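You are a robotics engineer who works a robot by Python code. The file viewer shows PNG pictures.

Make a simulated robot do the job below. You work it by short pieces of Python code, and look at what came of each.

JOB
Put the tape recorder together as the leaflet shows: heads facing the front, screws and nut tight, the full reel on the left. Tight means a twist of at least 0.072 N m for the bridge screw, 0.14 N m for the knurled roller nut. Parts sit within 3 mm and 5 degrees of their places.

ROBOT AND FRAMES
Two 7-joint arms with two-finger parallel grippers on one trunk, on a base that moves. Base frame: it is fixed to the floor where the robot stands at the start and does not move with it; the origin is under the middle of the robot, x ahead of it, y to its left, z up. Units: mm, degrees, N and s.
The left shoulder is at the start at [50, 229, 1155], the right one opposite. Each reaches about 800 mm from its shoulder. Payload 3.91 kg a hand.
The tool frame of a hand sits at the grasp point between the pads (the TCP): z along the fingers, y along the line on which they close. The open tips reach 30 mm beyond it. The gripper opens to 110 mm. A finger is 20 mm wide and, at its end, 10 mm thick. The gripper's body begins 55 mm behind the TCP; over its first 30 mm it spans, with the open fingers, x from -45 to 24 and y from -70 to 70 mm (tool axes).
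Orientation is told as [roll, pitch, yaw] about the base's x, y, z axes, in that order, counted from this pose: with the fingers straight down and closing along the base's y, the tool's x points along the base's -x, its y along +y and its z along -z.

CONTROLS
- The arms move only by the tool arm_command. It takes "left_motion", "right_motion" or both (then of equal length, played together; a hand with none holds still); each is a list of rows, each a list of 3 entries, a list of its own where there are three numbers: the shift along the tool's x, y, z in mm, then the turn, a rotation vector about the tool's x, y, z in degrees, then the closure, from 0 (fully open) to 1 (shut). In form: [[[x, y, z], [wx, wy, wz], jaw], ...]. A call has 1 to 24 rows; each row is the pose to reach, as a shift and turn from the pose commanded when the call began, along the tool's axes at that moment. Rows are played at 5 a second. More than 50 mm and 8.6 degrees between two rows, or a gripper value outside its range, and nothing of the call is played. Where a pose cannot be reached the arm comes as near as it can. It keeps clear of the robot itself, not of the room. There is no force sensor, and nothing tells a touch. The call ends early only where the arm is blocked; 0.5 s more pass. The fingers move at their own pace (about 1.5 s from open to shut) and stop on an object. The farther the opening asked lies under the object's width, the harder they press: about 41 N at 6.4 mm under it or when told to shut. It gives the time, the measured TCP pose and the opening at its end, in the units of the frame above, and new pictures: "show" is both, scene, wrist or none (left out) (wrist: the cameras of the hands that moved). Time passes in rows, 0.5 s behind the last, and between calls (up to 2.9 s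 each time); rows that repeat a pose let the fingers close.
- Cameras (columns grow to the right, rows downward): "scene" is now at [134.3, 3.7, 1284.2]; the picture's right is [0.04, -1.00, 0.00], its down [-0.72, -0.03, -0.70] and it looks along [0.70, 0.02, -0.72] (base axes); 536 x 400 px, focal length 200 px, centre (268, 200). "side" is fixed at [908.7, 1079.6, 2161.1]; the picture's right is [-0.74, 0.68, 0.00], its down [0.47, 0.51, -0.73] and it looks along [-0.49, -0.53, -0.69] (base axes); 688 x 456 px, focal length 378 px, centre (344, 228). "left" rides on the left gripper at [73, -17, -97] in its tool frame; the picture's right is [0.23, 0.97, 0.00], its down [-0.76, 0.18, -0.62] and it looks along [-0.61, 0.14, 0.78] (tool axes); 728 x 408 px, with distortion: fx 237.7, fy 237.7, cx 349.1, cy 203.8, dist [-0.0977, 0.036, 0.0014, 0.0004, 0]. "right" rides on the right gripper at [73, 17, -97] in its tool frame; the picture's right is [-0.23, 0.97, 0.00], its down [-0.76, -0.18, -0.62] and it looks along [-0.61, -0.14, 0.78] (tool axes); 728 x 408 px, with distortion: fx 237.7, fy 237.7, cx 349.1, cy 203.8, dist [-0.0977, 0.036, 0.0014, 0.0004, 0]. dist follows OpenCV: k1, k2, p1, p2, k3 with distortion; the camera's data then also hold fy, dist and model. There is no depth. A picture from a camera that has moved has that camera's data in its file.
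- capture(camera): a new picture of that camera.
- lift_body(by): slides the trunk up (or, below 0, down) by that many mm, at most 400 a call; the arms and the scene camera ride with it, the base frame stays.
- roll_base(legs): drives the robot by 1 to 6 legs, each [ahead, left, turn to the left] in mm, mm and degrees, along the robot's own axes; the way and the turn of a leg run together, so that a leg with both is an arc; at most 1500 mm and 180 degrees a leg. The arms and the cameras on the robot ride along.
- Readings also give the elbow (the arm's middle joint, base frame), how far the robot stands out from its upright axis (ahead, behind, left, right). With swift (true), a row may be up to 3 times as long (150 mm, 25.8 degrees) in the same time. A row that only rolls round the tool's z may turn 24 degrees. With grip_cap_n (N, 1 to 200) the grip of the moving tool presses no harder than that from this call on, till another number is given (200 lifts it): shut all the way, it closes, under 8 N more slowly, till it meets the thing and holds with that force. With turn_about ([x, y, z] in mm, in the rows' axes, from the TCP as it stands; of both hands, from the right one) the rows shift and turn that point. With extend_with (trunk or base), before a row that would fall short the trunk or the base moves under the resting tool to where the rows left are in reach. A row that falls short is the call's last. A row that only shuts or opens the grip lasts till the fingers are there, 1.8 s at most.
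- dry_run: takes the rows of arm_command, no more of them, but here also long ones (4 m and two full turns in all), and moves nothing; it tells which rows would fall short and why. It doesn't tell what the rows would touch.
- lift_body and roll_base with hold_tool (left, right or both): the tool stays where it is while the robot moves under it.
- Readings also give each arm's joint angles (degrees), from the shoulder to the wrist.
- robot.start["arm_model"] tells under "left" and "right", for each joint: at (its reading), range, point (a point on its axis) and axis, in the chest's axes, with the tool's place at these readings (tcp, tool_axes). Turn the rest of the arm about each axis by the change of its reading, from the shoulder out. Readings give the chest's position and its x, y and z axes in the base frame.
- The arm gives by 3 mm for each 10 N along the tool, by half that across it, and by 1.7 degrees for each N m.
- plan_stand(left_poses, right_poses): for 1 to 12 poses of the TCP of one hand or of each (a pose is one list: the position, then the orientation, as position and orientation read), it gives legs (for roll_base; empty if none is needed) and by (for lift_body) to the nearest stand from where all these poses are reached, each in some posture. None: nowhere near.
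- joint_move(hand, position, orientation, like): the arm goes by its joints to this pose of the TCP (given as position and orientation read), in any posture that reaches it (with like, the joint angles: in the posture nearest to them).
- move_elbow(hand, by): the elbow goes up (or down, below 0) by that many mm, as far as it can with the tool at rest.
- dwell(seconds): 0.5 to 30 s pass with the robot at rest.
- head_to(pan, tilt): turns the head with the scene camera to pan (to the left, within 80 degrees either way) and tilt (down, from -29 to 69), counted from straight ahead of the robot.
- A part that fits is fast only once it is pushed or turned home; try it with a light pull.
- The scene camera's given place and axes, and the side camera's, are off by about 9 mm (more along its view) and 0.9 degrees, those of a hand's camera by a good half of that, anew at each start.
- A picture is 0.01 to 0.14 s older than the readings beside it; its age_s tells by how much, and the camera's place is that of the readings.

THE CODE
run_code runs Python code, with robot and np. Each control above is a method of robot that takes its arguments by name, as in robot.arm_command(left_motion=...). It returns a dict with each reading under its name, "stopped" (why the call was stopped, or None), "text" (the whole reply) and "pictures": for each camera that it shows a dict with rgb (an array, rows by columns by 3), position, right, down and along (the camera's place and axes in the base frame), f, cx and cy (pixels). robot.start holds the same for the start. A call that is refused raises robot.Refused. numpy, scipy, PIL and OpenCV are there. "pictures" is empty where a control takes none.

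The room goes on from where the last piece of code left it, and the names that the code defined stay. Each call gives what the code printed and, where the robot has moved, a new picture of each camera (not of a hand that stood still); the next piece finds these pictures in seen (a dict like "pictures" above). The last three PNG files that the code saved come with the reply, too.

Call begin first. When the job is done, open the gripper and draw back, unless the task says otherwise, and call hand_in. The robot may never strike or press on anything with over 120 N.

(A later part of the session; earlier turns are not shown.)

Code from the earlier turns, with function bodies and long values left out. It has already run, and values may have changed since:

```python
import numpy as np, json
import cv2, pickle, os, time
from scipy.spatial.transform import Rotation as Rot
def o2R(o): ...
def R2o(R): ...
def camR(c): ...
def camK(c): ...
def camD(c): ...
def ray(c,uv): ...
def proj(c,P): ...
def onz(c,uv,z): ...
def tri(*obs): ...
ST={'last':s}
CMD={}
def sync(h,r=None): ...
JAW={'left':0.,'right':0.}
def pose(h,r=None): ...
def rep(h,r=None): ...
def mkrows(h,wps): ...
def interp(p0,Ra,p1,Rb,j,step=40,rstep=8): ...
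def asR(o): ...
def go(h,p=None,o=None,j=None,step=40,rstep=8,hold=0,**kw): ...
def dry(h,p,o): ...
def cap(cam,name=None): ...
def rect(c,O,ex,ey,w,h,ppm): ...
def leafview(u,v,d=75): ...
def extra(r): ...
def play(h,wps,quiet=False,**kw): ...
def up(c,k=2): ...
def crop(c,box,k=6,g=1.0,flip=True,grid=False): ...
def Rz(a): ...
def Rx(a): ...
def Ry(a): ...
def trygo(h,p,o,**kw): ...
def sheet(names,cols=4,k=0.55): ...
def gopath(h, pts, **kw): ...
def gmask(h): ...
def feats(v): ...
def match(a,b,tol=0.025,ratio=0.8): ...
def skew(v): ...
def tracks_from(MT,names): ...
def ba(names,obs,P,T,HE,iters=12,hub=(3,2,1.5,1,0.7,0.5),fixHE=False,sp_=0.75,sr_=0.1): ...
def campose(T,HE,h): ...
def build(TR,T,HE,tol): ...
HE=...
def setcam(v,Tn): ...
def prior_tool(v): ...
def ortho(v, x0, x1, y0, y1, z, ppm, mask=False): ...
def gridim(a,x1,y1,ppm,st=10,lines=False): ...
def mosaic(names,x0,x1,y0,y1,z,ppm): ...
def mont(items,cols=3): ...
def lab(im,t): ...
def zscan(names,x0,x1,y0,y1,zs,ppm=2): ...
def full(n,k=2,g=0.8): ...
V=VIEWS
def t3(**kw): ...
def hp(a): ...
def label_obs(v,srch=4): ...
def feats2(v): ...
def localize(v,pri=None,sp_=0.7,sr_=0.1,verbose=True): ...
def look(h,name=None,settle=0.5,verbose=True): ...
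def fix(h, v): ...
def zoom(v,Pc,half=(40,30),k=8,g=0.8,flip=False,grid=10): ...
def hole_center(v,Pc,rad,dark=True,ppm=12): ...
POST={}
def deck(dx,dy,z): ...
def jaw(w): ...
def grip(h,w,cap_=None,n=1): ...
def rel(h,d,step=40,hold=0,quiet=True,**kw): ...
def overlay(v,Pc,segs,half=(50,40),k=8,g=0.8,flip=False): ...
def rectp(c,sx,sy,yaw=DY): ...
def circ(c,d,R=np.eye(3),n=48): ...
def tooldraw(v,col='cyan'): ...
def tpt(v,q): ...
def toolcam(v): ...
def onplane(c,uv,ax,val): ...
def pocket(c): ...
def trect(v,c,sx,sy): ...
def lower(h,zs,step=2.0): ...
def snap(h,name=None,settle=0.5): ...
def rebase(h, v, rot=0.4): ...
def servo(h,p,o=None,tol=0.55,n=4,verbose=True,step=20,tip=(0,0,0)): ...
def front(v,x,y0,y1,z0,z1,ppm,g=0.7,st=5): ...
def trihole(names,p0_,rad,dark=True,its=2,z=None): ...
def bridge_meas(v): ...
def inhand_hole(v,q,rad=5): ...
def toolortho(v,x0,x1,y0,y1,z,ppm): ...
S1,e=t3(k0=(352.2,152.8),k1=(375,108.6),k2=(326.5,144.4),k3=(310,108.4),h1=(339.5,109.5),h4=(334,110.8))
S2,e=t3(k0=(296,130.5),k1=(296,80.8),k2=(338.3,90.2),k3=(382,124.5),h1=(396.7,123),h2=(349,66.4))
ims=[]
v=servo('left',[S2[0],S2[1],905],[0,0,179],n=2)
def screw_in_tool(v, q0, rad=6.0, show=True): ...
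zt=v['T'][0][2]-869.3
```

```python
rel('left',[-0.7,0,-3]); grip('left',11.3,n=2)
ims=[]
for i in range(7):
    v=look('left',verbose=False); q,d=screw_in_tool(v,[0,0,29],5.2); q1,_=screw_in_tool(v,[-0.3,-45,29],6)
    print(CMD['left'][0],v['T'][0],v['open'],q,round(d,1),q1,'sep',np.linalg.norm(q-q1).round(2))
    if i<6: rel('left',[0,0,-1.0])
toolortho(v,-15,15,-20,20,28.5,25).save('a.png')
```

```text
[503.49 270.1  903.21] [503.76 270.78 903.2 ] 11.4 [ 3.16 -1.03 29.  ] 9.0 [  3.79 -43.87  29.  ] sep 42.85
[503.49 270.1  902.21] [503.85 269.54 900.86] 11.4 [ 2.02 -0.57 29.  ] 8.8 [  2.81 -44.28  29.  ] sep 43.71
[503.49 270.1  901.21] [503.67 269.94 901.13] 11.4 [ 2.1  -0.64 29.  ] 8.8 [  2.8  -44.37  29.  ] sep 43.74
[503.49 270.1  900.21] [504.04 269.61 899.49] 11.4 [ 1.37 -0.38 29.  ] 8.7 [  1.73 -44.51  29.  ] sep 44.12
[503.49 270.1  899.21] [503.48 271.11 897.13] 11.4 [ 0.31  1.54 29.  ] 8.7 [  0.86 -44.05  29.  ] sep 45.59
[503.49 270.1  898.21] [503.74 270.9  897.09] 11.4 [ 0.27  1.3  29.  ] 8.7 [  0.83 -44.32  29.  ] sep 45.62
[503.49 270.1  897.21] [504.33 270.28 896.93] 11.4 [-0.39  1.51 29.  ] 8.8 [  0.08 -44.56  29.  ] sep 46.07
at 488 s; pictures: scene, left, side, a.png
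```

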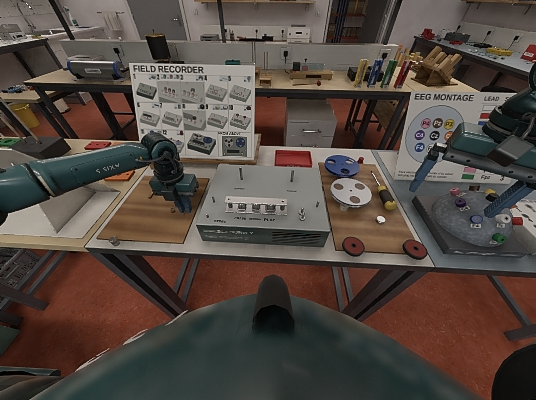

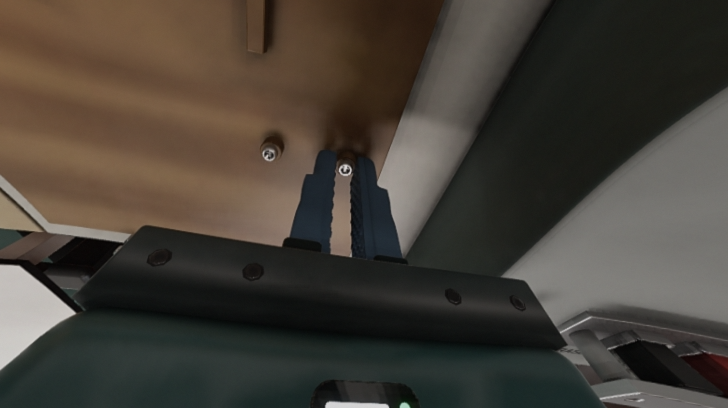

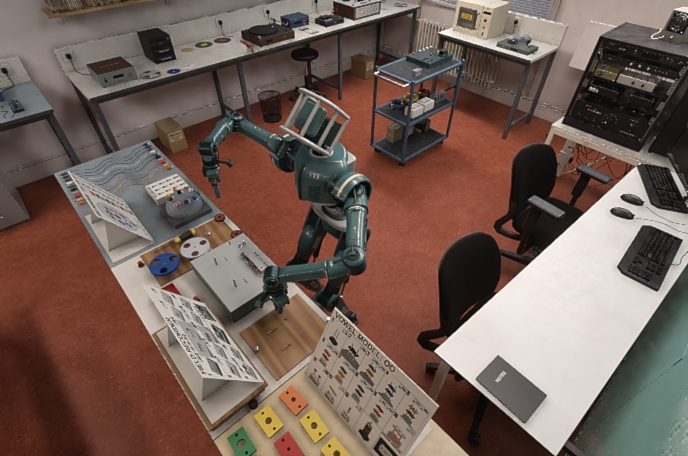

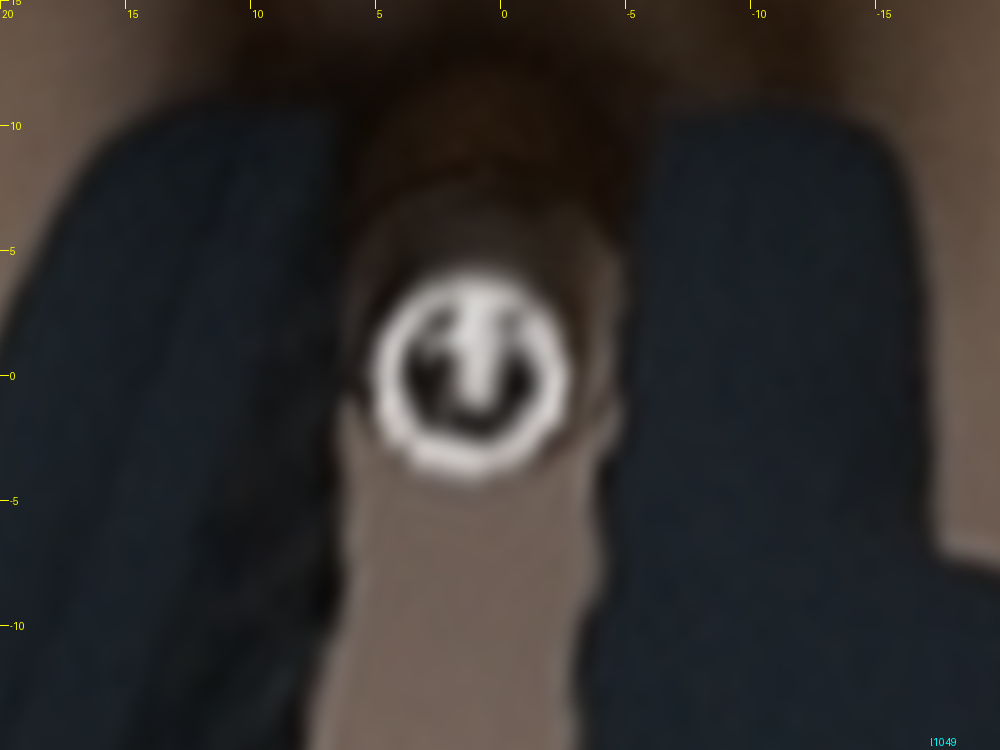

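```python
def sm(v):
    q,d=screw_in_tool(v,[0,0,29],5.2); q1,_=screw_in_tool(v,[-0.3,-45,29],6); sep=np.linalg.norm(q-q1); k=45.0/sep; c=HE['left'][0]
    qq=c+(q-c)*k
    print(CMD['left'][0],v['open'],q,'sep',sep.round(2),'true',qq); return qq
rel('left',[1,-1,0]); sm(look('left',verbose=False))
for i in range(2):
    rel('left',[0,0,-1]); v=look('left',verbose=False); sm(v)
toolortho(v,-15,15,-20,20,26,25).save('a.png')
```

```text
[504.49 269.1  897.21] 11.4 [-1.45 -0.39 29.  ] sep 45.21 true [-1.09 -0.46 28.41]
[504.49 269.1  896.21] 11.4 [-1.48 -0.11 29.  ] sep 45.43 true [-0.77 -0.24 27.81]
[504.49 269.1  895.21] 11.4 [-1.47 -0.14 29.  ] sep 45.31 true [-0.96 -0.23 28.14]
at 490 s; pictures: scene, side, a.png
```

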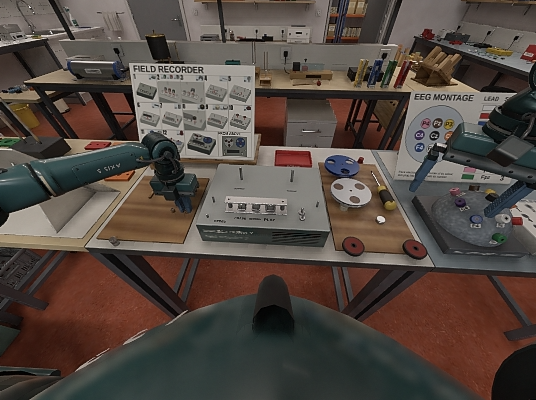

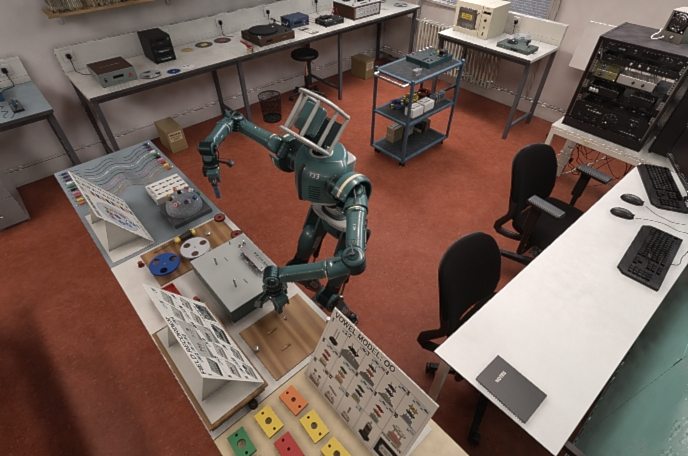

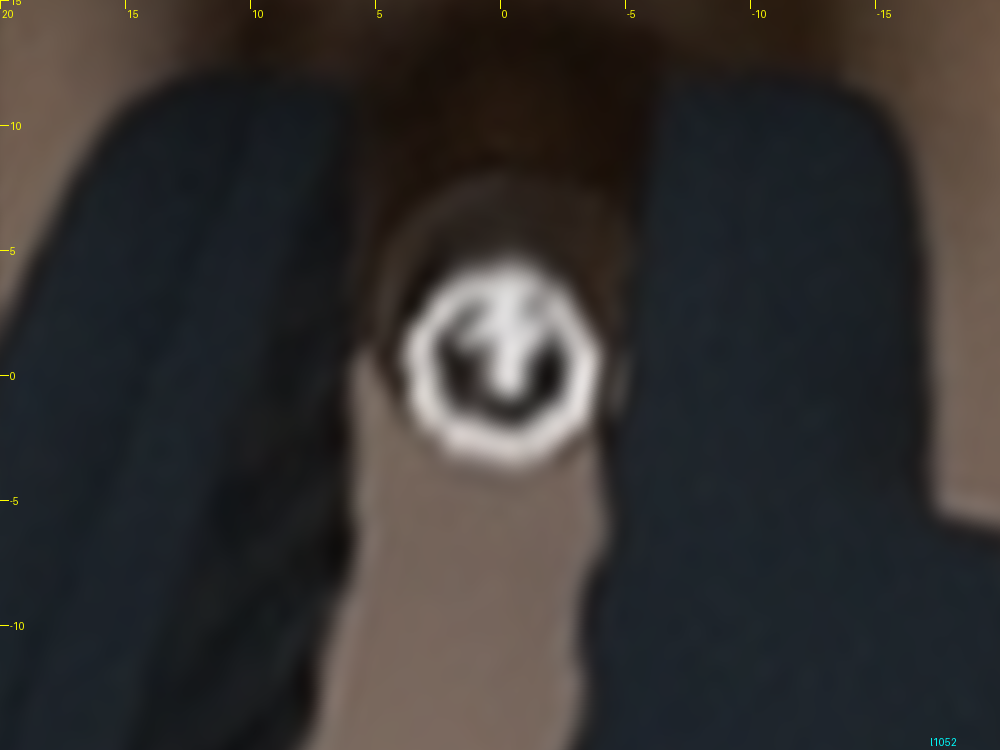

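```python
rel('left',[0,0,3.5]); rel('left',[-1,0,0],hold=1); rel('left',[0,0,-1.7]); v=look('left',verbose=False); sm(v)
grip('left',0,20,n=3); v1=look('left',verbose=False); print(v1['open'])
rel('left',[0,0,16],step=3); v2=look('left',verbose=False); print(v2['open'])
mont([toolortho(x,-15,15,-15,15,28,20) for x in (v1,v2)],2).save('a.png')
```

```text
[503.49 269.1  897.01] 10.9 [-0.18  0.06 29.  ] sep 45.4 true [ 0.46 -0.06 27.91]
7.9
7.9
at 497 s; pictures: scene, left, side, a.png
```

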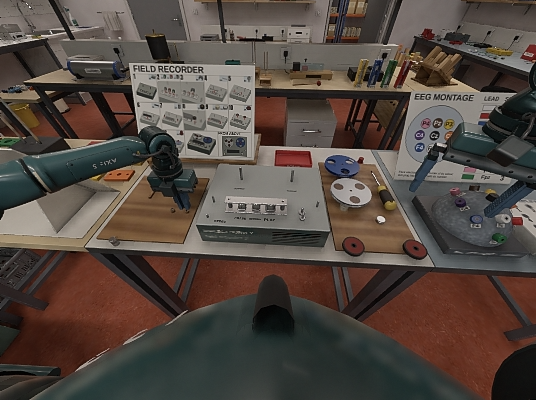

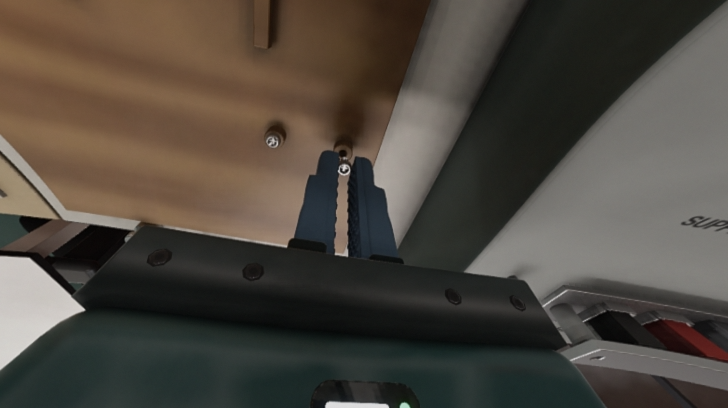

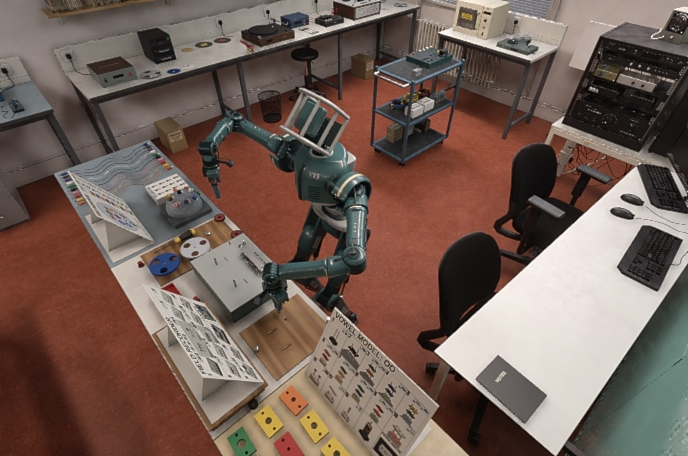

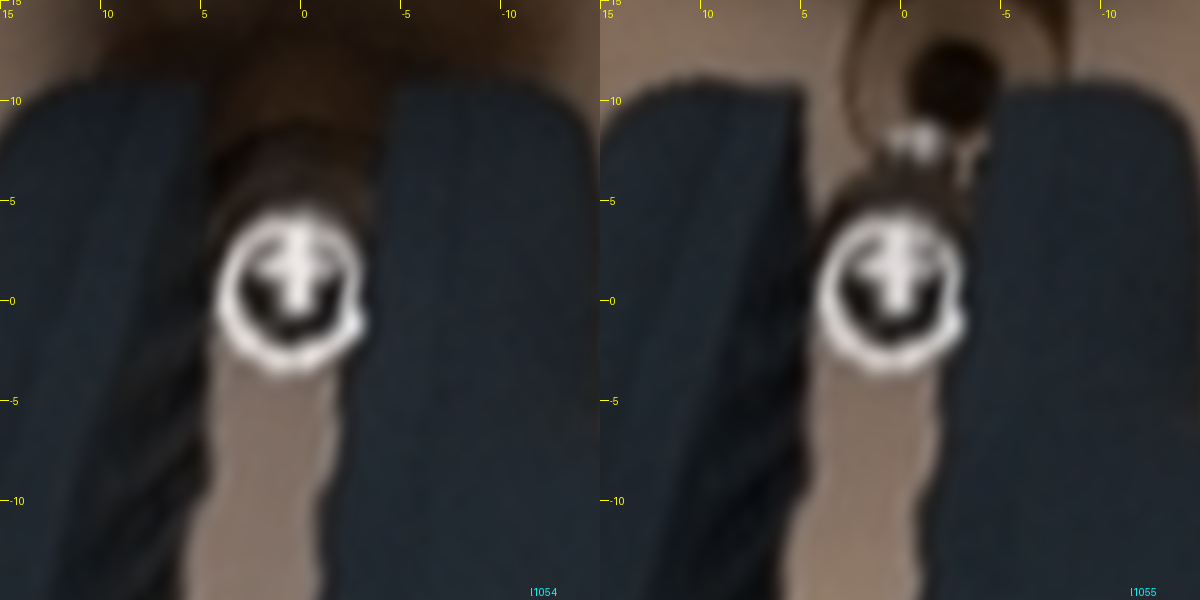

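```python
def turn(h,ang,dz=0,per=15,j=None,hold=0,**kw):
    # turn about the vertical by ang (negative = clockwise from above) while going down by dz
    p,R=CMD[h]; n=max(1,int(np.ceil(abs(ang)/per))); j=JAW[h] if j is None else j
    out=None
    w=[(p+np.array([0,0,dz*k/n]),R@Rz(-ang*k/n),j) for k in range(1,n+1)]
    m=max(1,int(170//per))
    for i in range(0,n,m): out=play(h,w[i:i+m]+[w[min(i+m,n)-1]]*(hold if i+m>=n else 0),quiet=True,**kw)
    return out
def allow(h): return [l for l in ST['last']['text'].split('\n') if l.startswith(h+' joints allow')]
go('left',[500,275,1025],step=25,quiet=True)
go('left',[POST['L'][0],POST['L'][1],1025],step=30,quiet=True); print(allow('left'),ST['last']['left_joint angles'])
turn('left',91); print(allow('left'))
v=look('left'); rebase('left',v)
SC=np.array([0.4,0.1,39.7])
v=servo('left',[POST['L'][0],POST['L'][1],967.5],[0,0,270],tip=SC,tol=0.5,n=5,step=6)
overlay(v,POST['L']+[0,0,5],[(circ(POST['L'],4.3),'red'),(circ(POST['L']+[0,0,5],6.2),'yellow'),(circ(tpt(v,SC),4),'cyan')],(25,20),16).save('a.png')
```

```text
["left joints allow a turn about the tool's z of: [230.0, -100.0]"] [88.5, 31.9, -81.5, 97.4, -90.3, 98.0, 64.6]
["left joints allow a turn about the tool's z of: [320.0, -10.0]"]
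l1056: 137 feats (114 ok), 10 labels [0.1 0.1 0.1 0.  0.1 0.1 0.  0.1 0.1 0. ]; tcp [ 465.32  115.28 1025.77] o [  0.03  -0.06 -89.98] d=[ 0.01 -0.17 -0.14  0.04 -0.04 -0.02] sd=[0.1  0.12 0.14] vs cmd [ 0.8  -0.22  0.77]
 l1057 err [-0.16  0.   -1.66] rerr [-0.08 -0.   -0.05] sd [0.08 0.1  0.12] open 7.9
 l1058 err [-0.08  0.    0.42] rerr [-0.1  -0.02 -0.05] sd [0.08 0.1  0.12] open 7.9
at 505 s; pictures: scene, left, side, a.png
```

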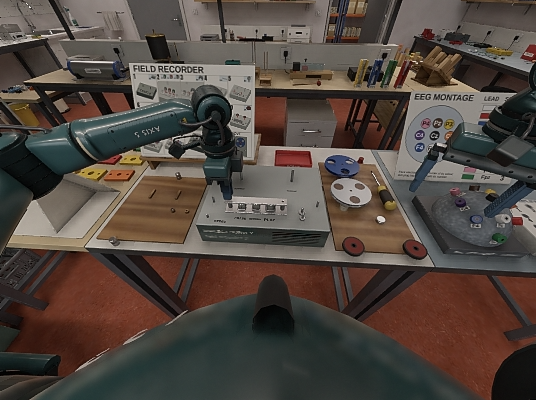

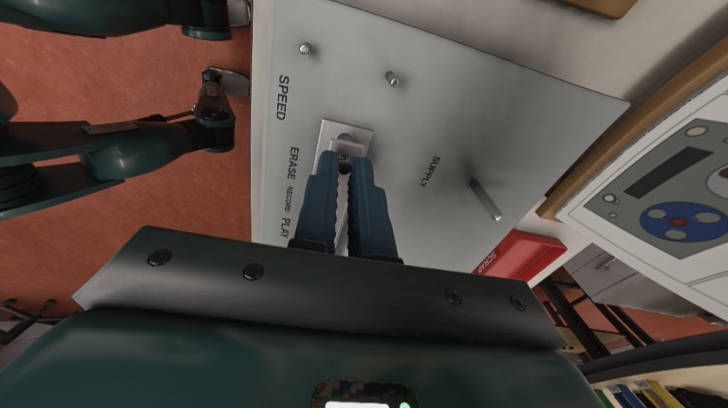

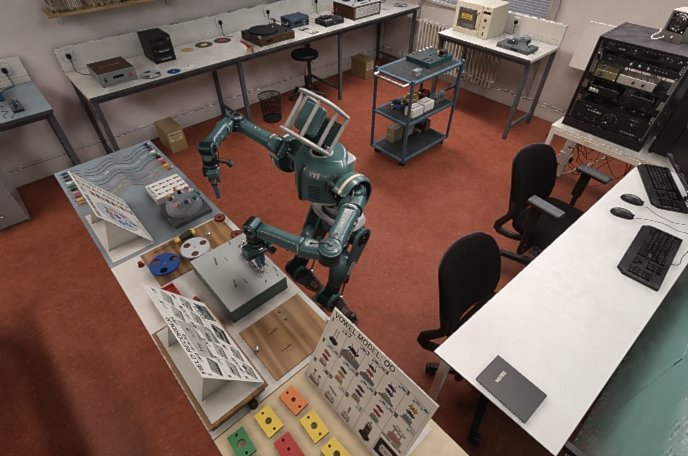

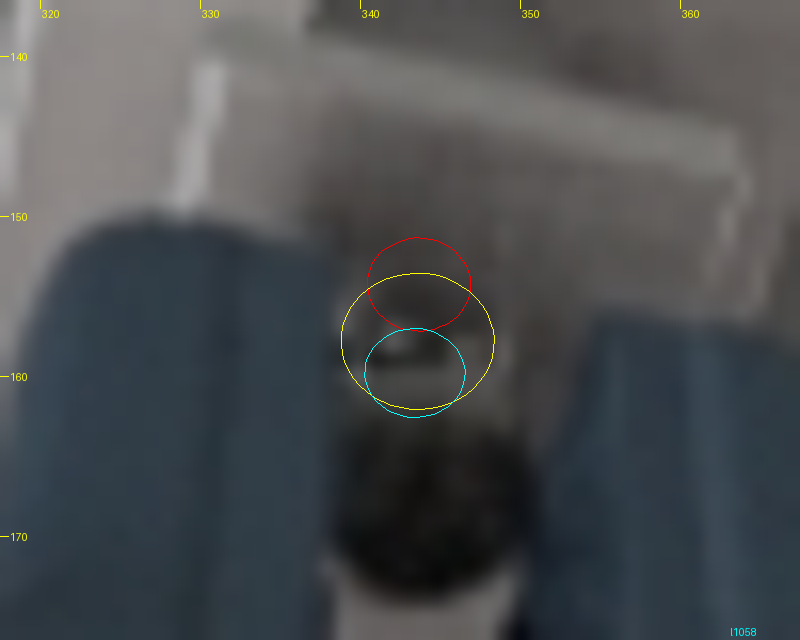

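```python
v=lower('left',[1004,1002,1000.5,999.3,998.3])
```

```text
l1059 cmd z 1004: tcp [ 464.23  115.12 1004.07] d [-0.09 -0.06  0.07] rerr [-0.11 -0.02 -0.07] open 7.9
 l1060 cmd z 1002: tcp [ 464.29  115.17 1002.1 ] d [-0.04 -0.01  0.1 ] rerr [-0.07 -0.01 -0.06] open 7.9
 l1061 cmd z 1000.5: tcp [ 464.28  115.21 1001.09] d [-0.05  0.04  0.59] rerr [-0.08 -0.01 -0.07] open 7.9
 l1062 cmd z 999.3: tcp [ 464.36  114.98 1000.03] d [ 0.03 -0.19  0.73] rerr [-0.12 -0.03 -0.08] open 7.9
 l1063 cmd z 998.3: tcp [464.55 114.74 999.02] d [ 0.22 -0.44  0.72] rerr [-0.13 -0.03 -0.04] open 7.9
at 510 s; pictures: scene, left, side
```

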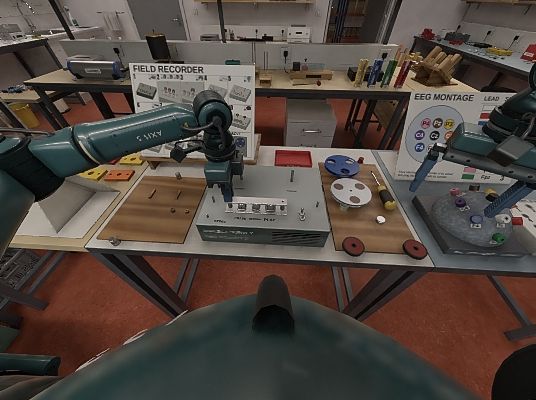

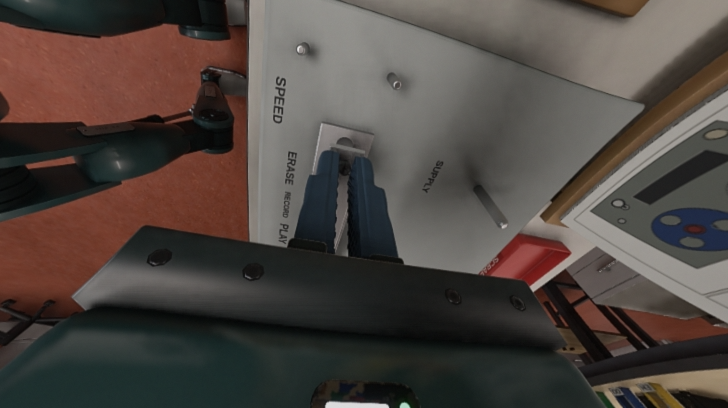

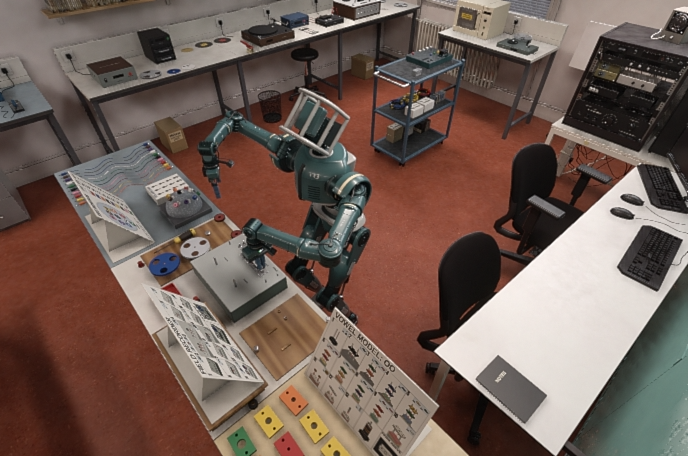

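```python
v=lower('left',[997.3,996.3])
mont([toolortho(x,-15,15,-15,15,28,20) for x in (V['l1058'],v)],2).point(lambda p:int(255*(p/255)**0.6)).save('a.png')
```

```text
l1064 cmd z 997.3: tcp [464.47 114.85 998.97] d [ 0.14 -0.33  1.67] rerr [-0.26 -0.22 -0.09] open 7.9
 l1065 cmd z 996.3: tcp [464.5  114.86 998.97] d [ 0.18 -0.31  2.67] rerr [-0.28 -0.14 -0.1 ] open 7.9
at 512 s; pictures: scene, side, a.png
```

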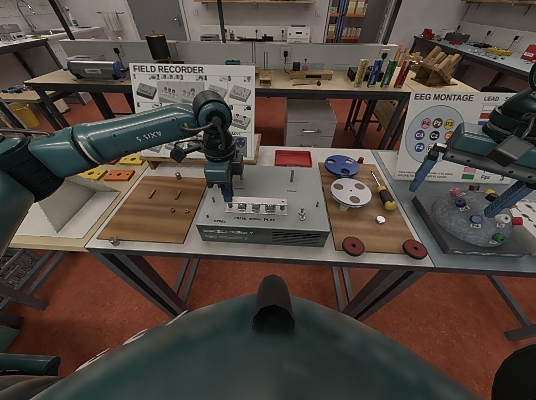

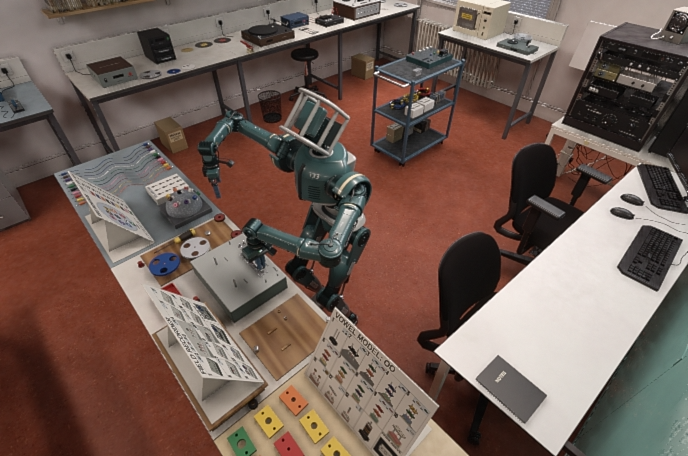

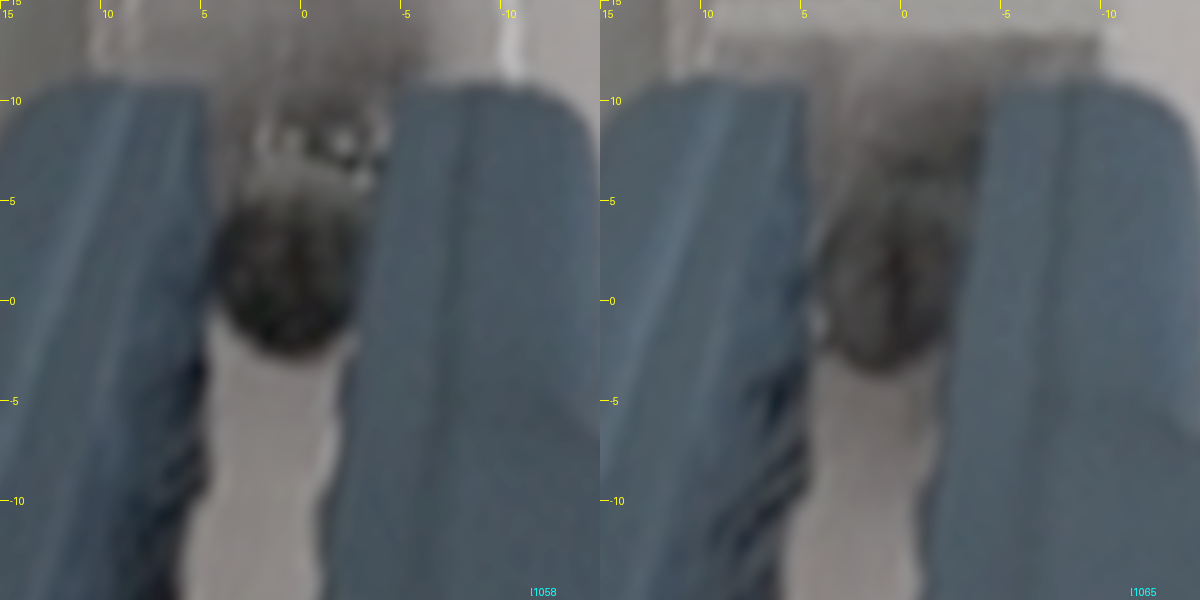

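```python
def st(h,v=None):
    v=v or look(h,verbose=False)
    print(f" {v['name']} yaw {R2o(CMD[h][1])[2]:.1f} cmdz {CMD[h][0][2]:.1f} tcp {v['T'][0]} d {v['T'][0]-CMD[h][0]} rerr {Rot.from_matrix(v['T'][1]@CMD[h][1].T).as_rotvec(degrees=True)} open {v['open']} sd {v.get('sd',np.ones(6))[[2,5]]}")
    return v
lower('left',[997.5]); vs=[]
for i in range(4):
    turn('left',-75,per=10); vs.append(st('left'))
print(allow('left'))
mont([toolortho(x,-15,15,-12,12,28,16) for x in vs],4).point(lambda p:int(255*(p/255)**0.6)).save('a.png')
```

```text
l1066 cmd z 997.5: tcp [464.5  114.82 998.99] d [ 0.18 -0.36  1.49] rerr [-0.23 -0.11 -0.1 ] open 7.9
 l1067 yaw -165.0 cmdz 997.5 tcp [464.07 115.52 998.78] d [-0.26  0.34  1.28] rerr [-0.23  0.2  -0.11] open 7.9 sd [0.13 0.03]
 l1068 yaw 120.0 cmdz 997.5 tcp [464.52 116.24 998.67] d [0.2  1.07 1.17] rerr [-0.02 -0.02 -0.41] open 7.9 sd [0.09 0.02]
 l1069 yaw 45.0 cmdz 997.5 tcp [465.12 115.79 998.44] d [0.8  0.61 0.94] rerr [ 0.12 -0.34 -0.23] open 7.9 sd [0.12 0.03]
 l1070 yaw -30.0 cmdz 997.5 tcp [465.07 114.99 998.3 ] d [ 0.75 -0.18  0.8 ] rerr [ 0.02 -0.24 -0.05] open 7.9 sd [0.11 0.01]
[]
at 523 s; pictures: scene, left, side, a.png
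```

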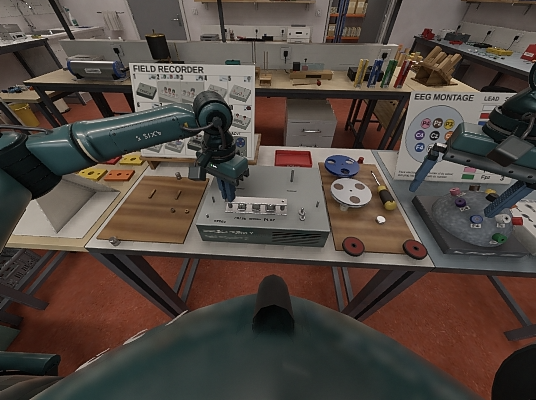

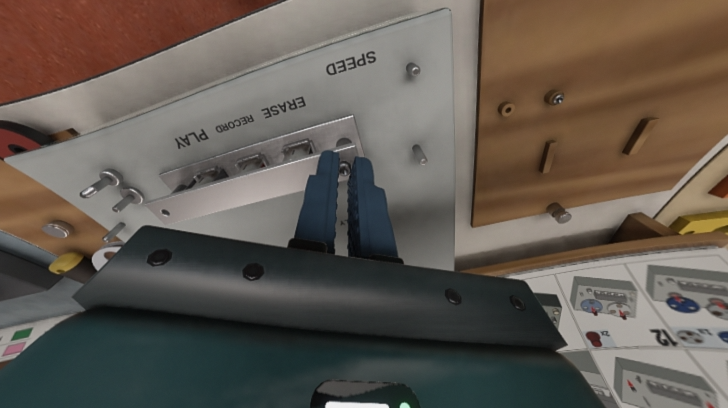

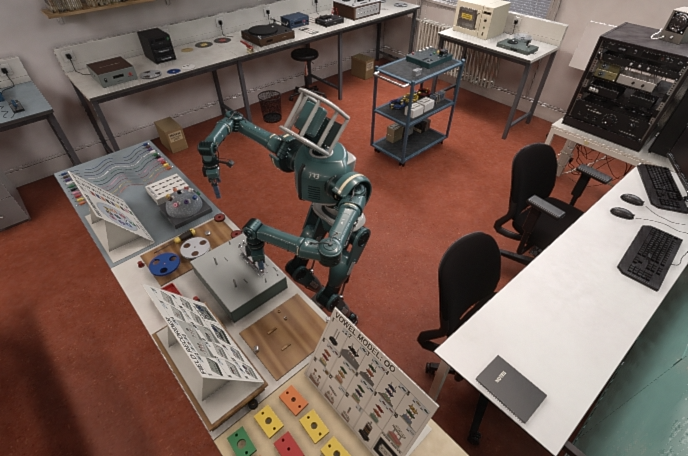

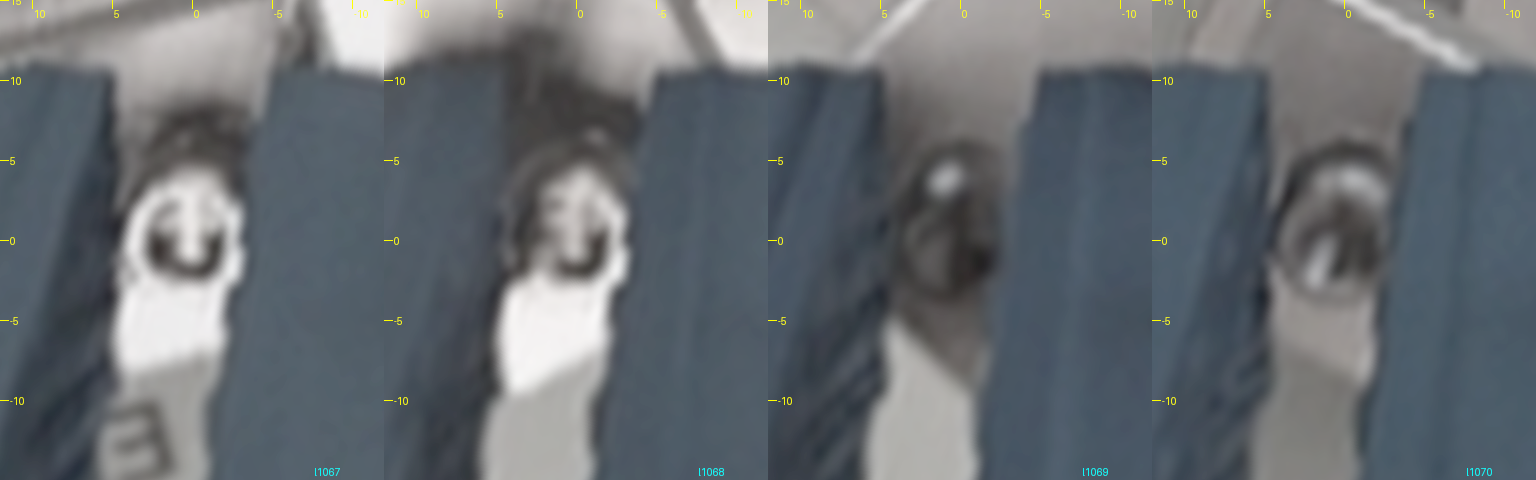

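```python
lower('left',[998.3]); grip('left',20,n=2); rel('left',[0,0,28],step=8); v=look('left'); rebase('left',v)
turn('left',209-0,per=20)
go('left',[500,280,1025],[0,0,179],quiet=True)
go('left',[S1[0],S1[1],930],quiet=True)
v=servo('left',[S1[0],S1[1],906],[0,0,179],n=2)
q,d=screw_in_tool(v,[0,0,36.5]); print(q,d)
toolortho(v,-15,15,-20,55,36.5,15).save('a.png')
```

```text
l1071 cmd z 998.3: tcp [465.09 114.96 998.28] d [ 0.77 -0.22 -0.02] rerr [ 0.06 -0.21 -0.05] open 7.9
l1072: 348 feats (253 ok), 10 labels [0.1 0.1 0.1 0.2 0.1 0.  0.1 0.  0.1 0. ]; tcp [ 464.22  115.44 1026.42] o [ -0.12   0.22 -30.06] d=[ 0.35 -0.59  0.33 -0.02 -0.02 -0.01] sd=[0.06 0.07 0.12] vs cmd [-0.11  0.26  0.12]
 l1073 err [-1.63  0.72 -0.47] rerr [-0.17 -0.12  0.03] sd [0.56 0.57 0.52] open 19.8
 l1074 err [1.05 0.16 0.5 ] rerr [-0.22 -0.13  0.08] sd [0.4  0.52 0.34] open 19.8
[-0.66 -0.18 36.5 ] 8.42195597609997
at 534 s; pictures: scene, left, side, a.png
```

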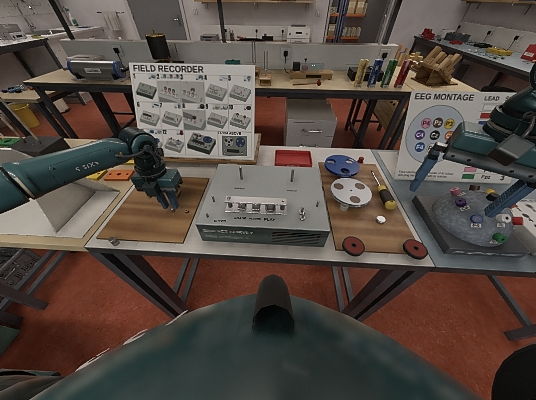

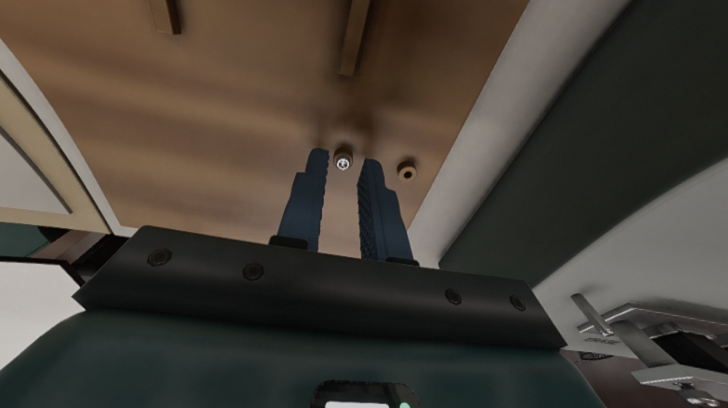

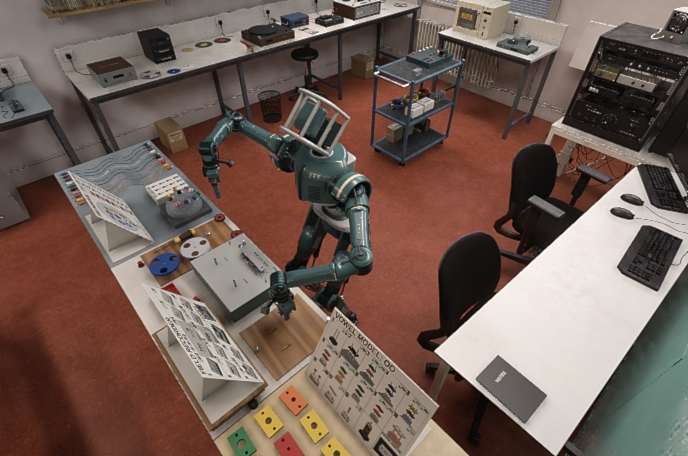

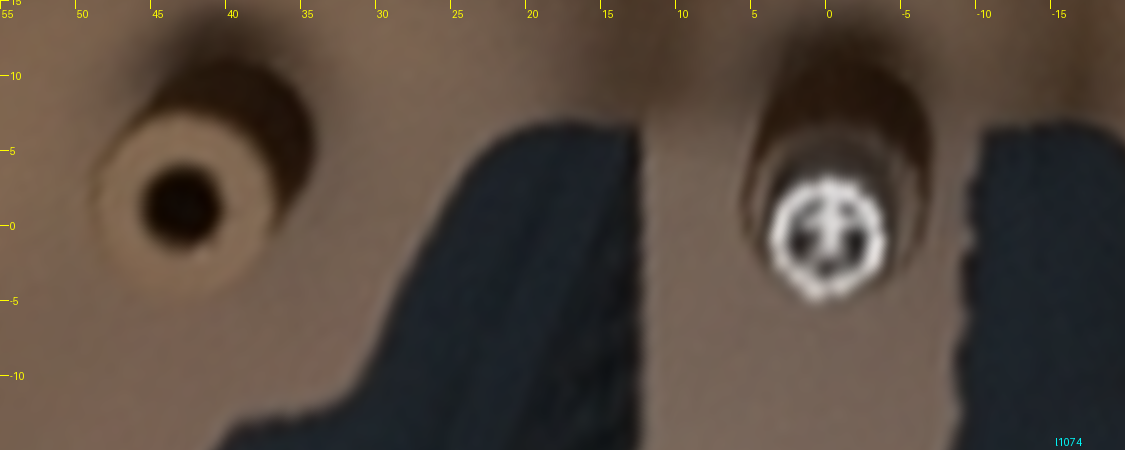

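```python
rel('left',[-0.3,0,-3]); grip('left',11.3,n=2)
rel('left',[0,0,-4.5],step=1.5); v=look('left',verbose=False); print(CMD['left'][0],screw_in_tool(v,[0,0,28],5.2))
for i in range(3):
    rel('left',[0,0,-1]); v=look('left',verbose=False); print(CMD['left'][0],screw_in_tool(v,[0,0,28],5.2))
toolortho(v,-15,15,-20,20,28,15).save('a.png')
```

```text
[506.63 314.94 899.  ] (array([ 0.31, -2.39, 28.  ]), np.float64(9.44737585640631))
[506.63 314.94 898.  ] (array([ 0.26, -2.31, 28.  ]), np.float64(9.43364947740034))
[506.63 314.94 897.  ] (array([-2.1 , -1.15, 28.  ]), np.float64(9.48864626593668))
[506.63 314.94 896.  ] (array([-2.09, -1.06, 28.  ]), np.float64(9.53640012283913))
at 540 s; pictures: scene, left, side, a.png
```

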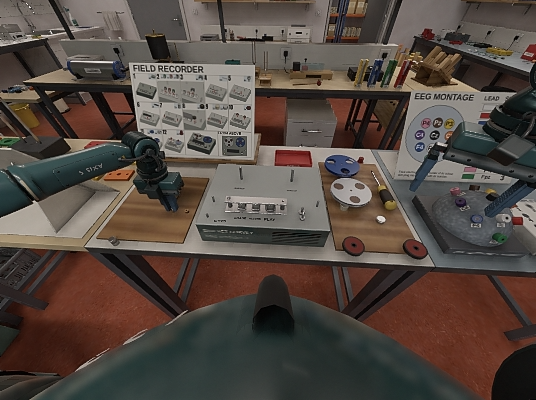

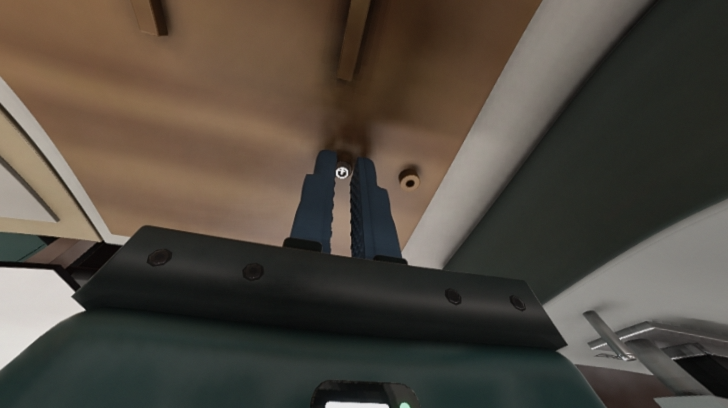

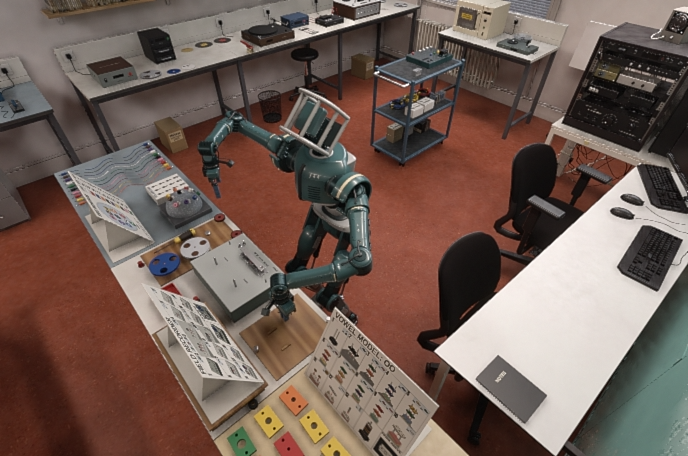

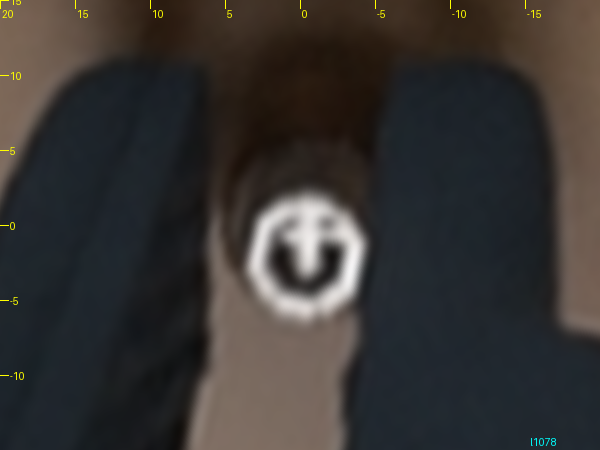

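```python
rel('left',[0,0,4]); rel('left',[-2,0,0],hold=1); rel('left',[0,0,-3.2],step=1.6); v=look('left',verbose=False); print(screw_in_tool(v,[0,0,28],5.2))
grip('left',0,20,n=3); v1=look('left',verbose=False); print(v1['open'])
rel('left',[0,0,16],step=3); v2=look('left',verbose=False); print(v2['open'])
mont([toolortho(x,-15,15,-15,15,28,20) for x in (v1,v2)],2).save('a.png')
```

```text
(array([-0.48, -1.63, 28.  ]), np.float64(9.53928418650199))
7.7
7.6
at 546 s; pictures: scene, left, side, a.png
```

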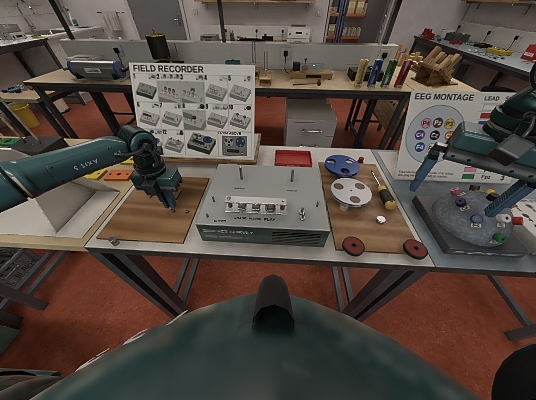

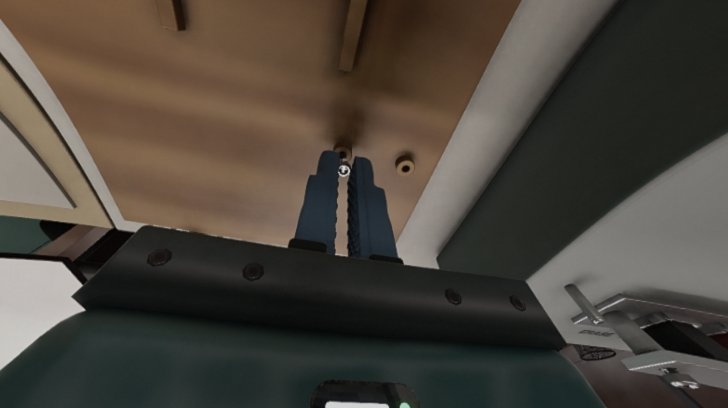

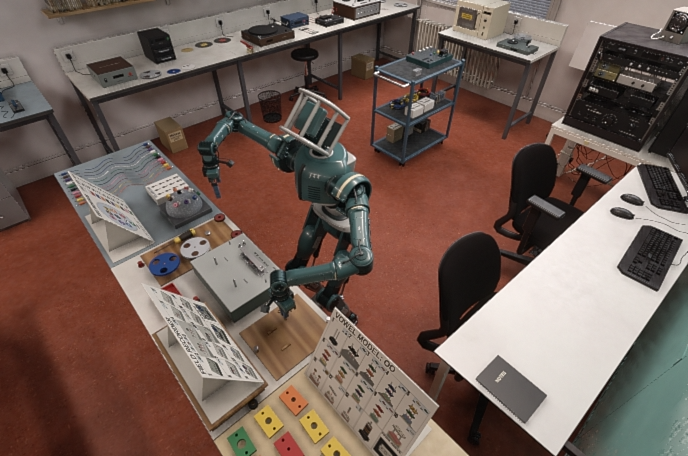

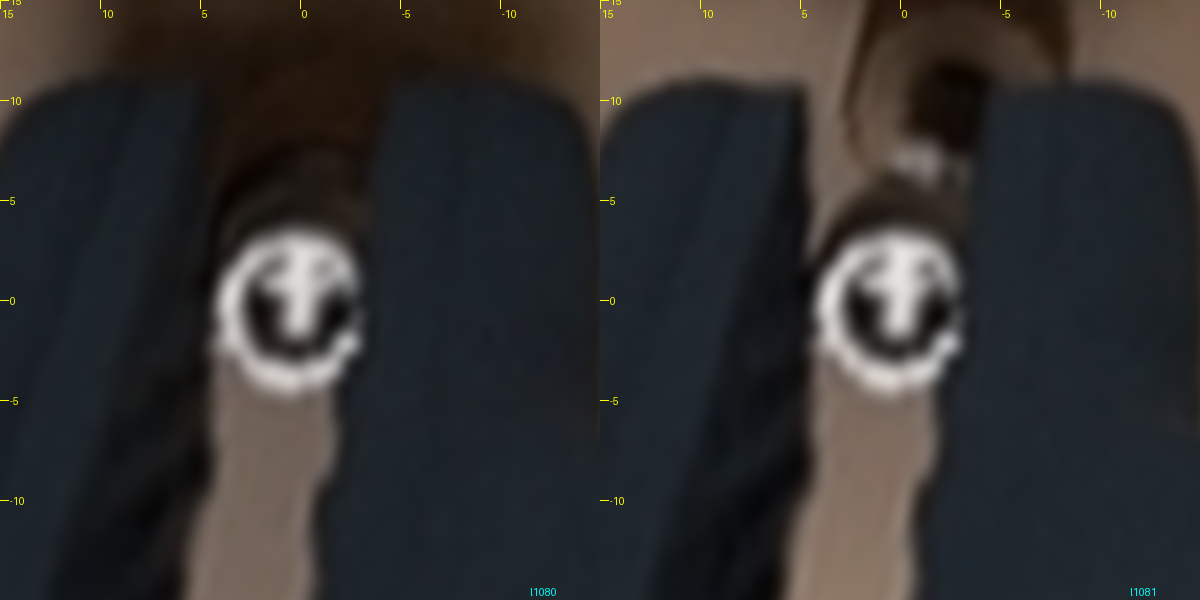

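```python
go('left',[500,300,1030],step=25,quiet=True)
go('left',[440,POST['R'][1],1030],step=30,quiet=True); v=look('left'); rebase('left',v)
c,d=hole_center(v,POST['R']+[0,0,5],5); print('right hole offset',c-POST['R'],d)
go('left',[POST['R'][0],POST['R'][1],1025],quiet=True); print(allow('left'))
turn('left',71); print(allow('left'),ST['last']['left_joint angles'])
SC=np.array([-0.25,0.1,39.7])
v=servo('left',[POST['R'][0],POST['R'][1],967.5],[0,0,250],tip=SC,tol=0.5,n=5,step=6)
```

```text
l1082: 84 feats (77 ok), 8 labels [0.  0.  0.1 0.1 0.  0.  0.  0.1]; tcp [ 440.63  -24.79 1029.8 ] o [  0.11   0.22 179.04] d=[ 0.53 -0.7   0.09  0.05 -0.04 -0.03] sd=[0.15 0.12 0.19] vs cmd [ 0.63 -0.62 -0.2 ]
right hole offset [ 0.04 -0.37  5.  ] 6.544500805749995
["left joints allow a turn about the tool's z of: [240.0, -100.0]"]
["left joints allow a turn about the tool's z of: [310.0, -30.0]"] [87.4, 8.1, -79.5, 82.1, -94.0, 99.7, 143.6]
 l1083 err [ 0.62 -1.27 -0.24] rerr [-0.01  0.02 -0.21] sd [0.1  0.13 0.14] open 7.6
 l1084 err [-0.79  0.16 -0.19] rerr [ 0.05  0.06 -0.22] sd [0.1  0.12 0.13] open 7.6
 l1085 err [ 0.15  0.22 -0.21] rerr [-0.05  0.01 -0.22] sd [0.11 0.13 0.14] open 7.6
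at 556 s; pictures: scene, left, side
```

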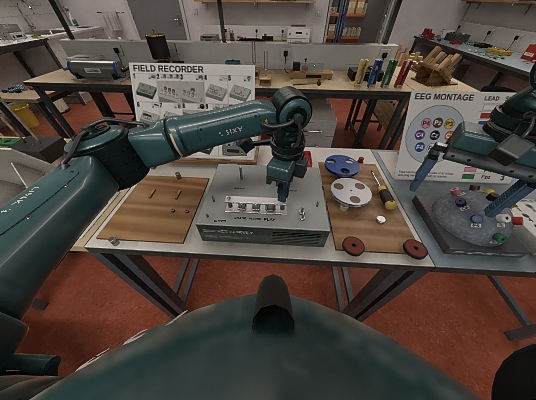

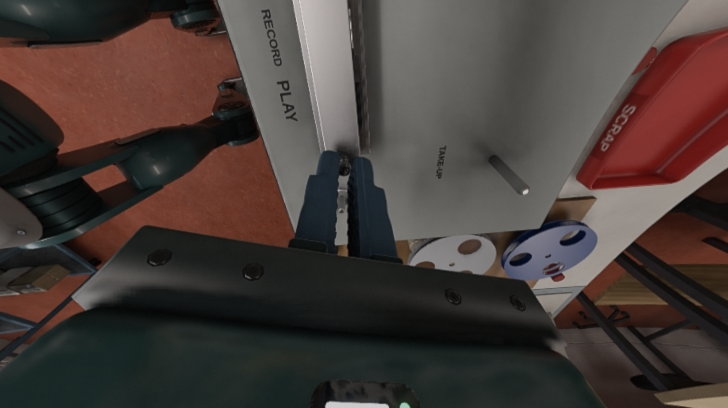

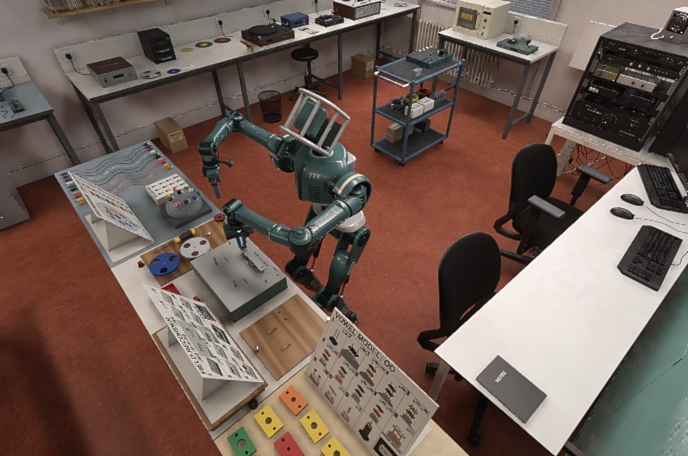

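```python
v=lower('left',[1003,1000.5,999,997.3])
if v['T'][0][2]<999.6:
    for i in range(3):
        turn('left',-100,per=10); st('left')
print(ST['last']['left_joint angles'])
```

```text
l1086 cmd z 1003: tcp [ 462.31  -23.49 1003.88] d [0.13 0.15 0.88] rerr [-0.01  0.06 -0.22] open 7.6
 l1087 cmd z 1000.5: tcp [ 462.14  -23.67 1001.83] d [-0.04 -0.04  1.33] rerr [-0.02  0.   -0.21] open 7.6
 l1088 cmd z 999: tcp [ 462.05  -23.93 1000.21] d [-0.14 -0.29  1.21] rerr [-0.08  0.04 -0.22] open 7.6
 l1089 cmd z 997.3: tcp [ 462.05  -23.98 1000.21] d [-0.13 -0.34  2.91] rerr [-0.11 -0.02 -0.24] open 7.6
[85.0, 8.8, -81.1, 83.0, -95.9, 97.2, 143.3]
at 560 s; pictures: scene, left, side
```

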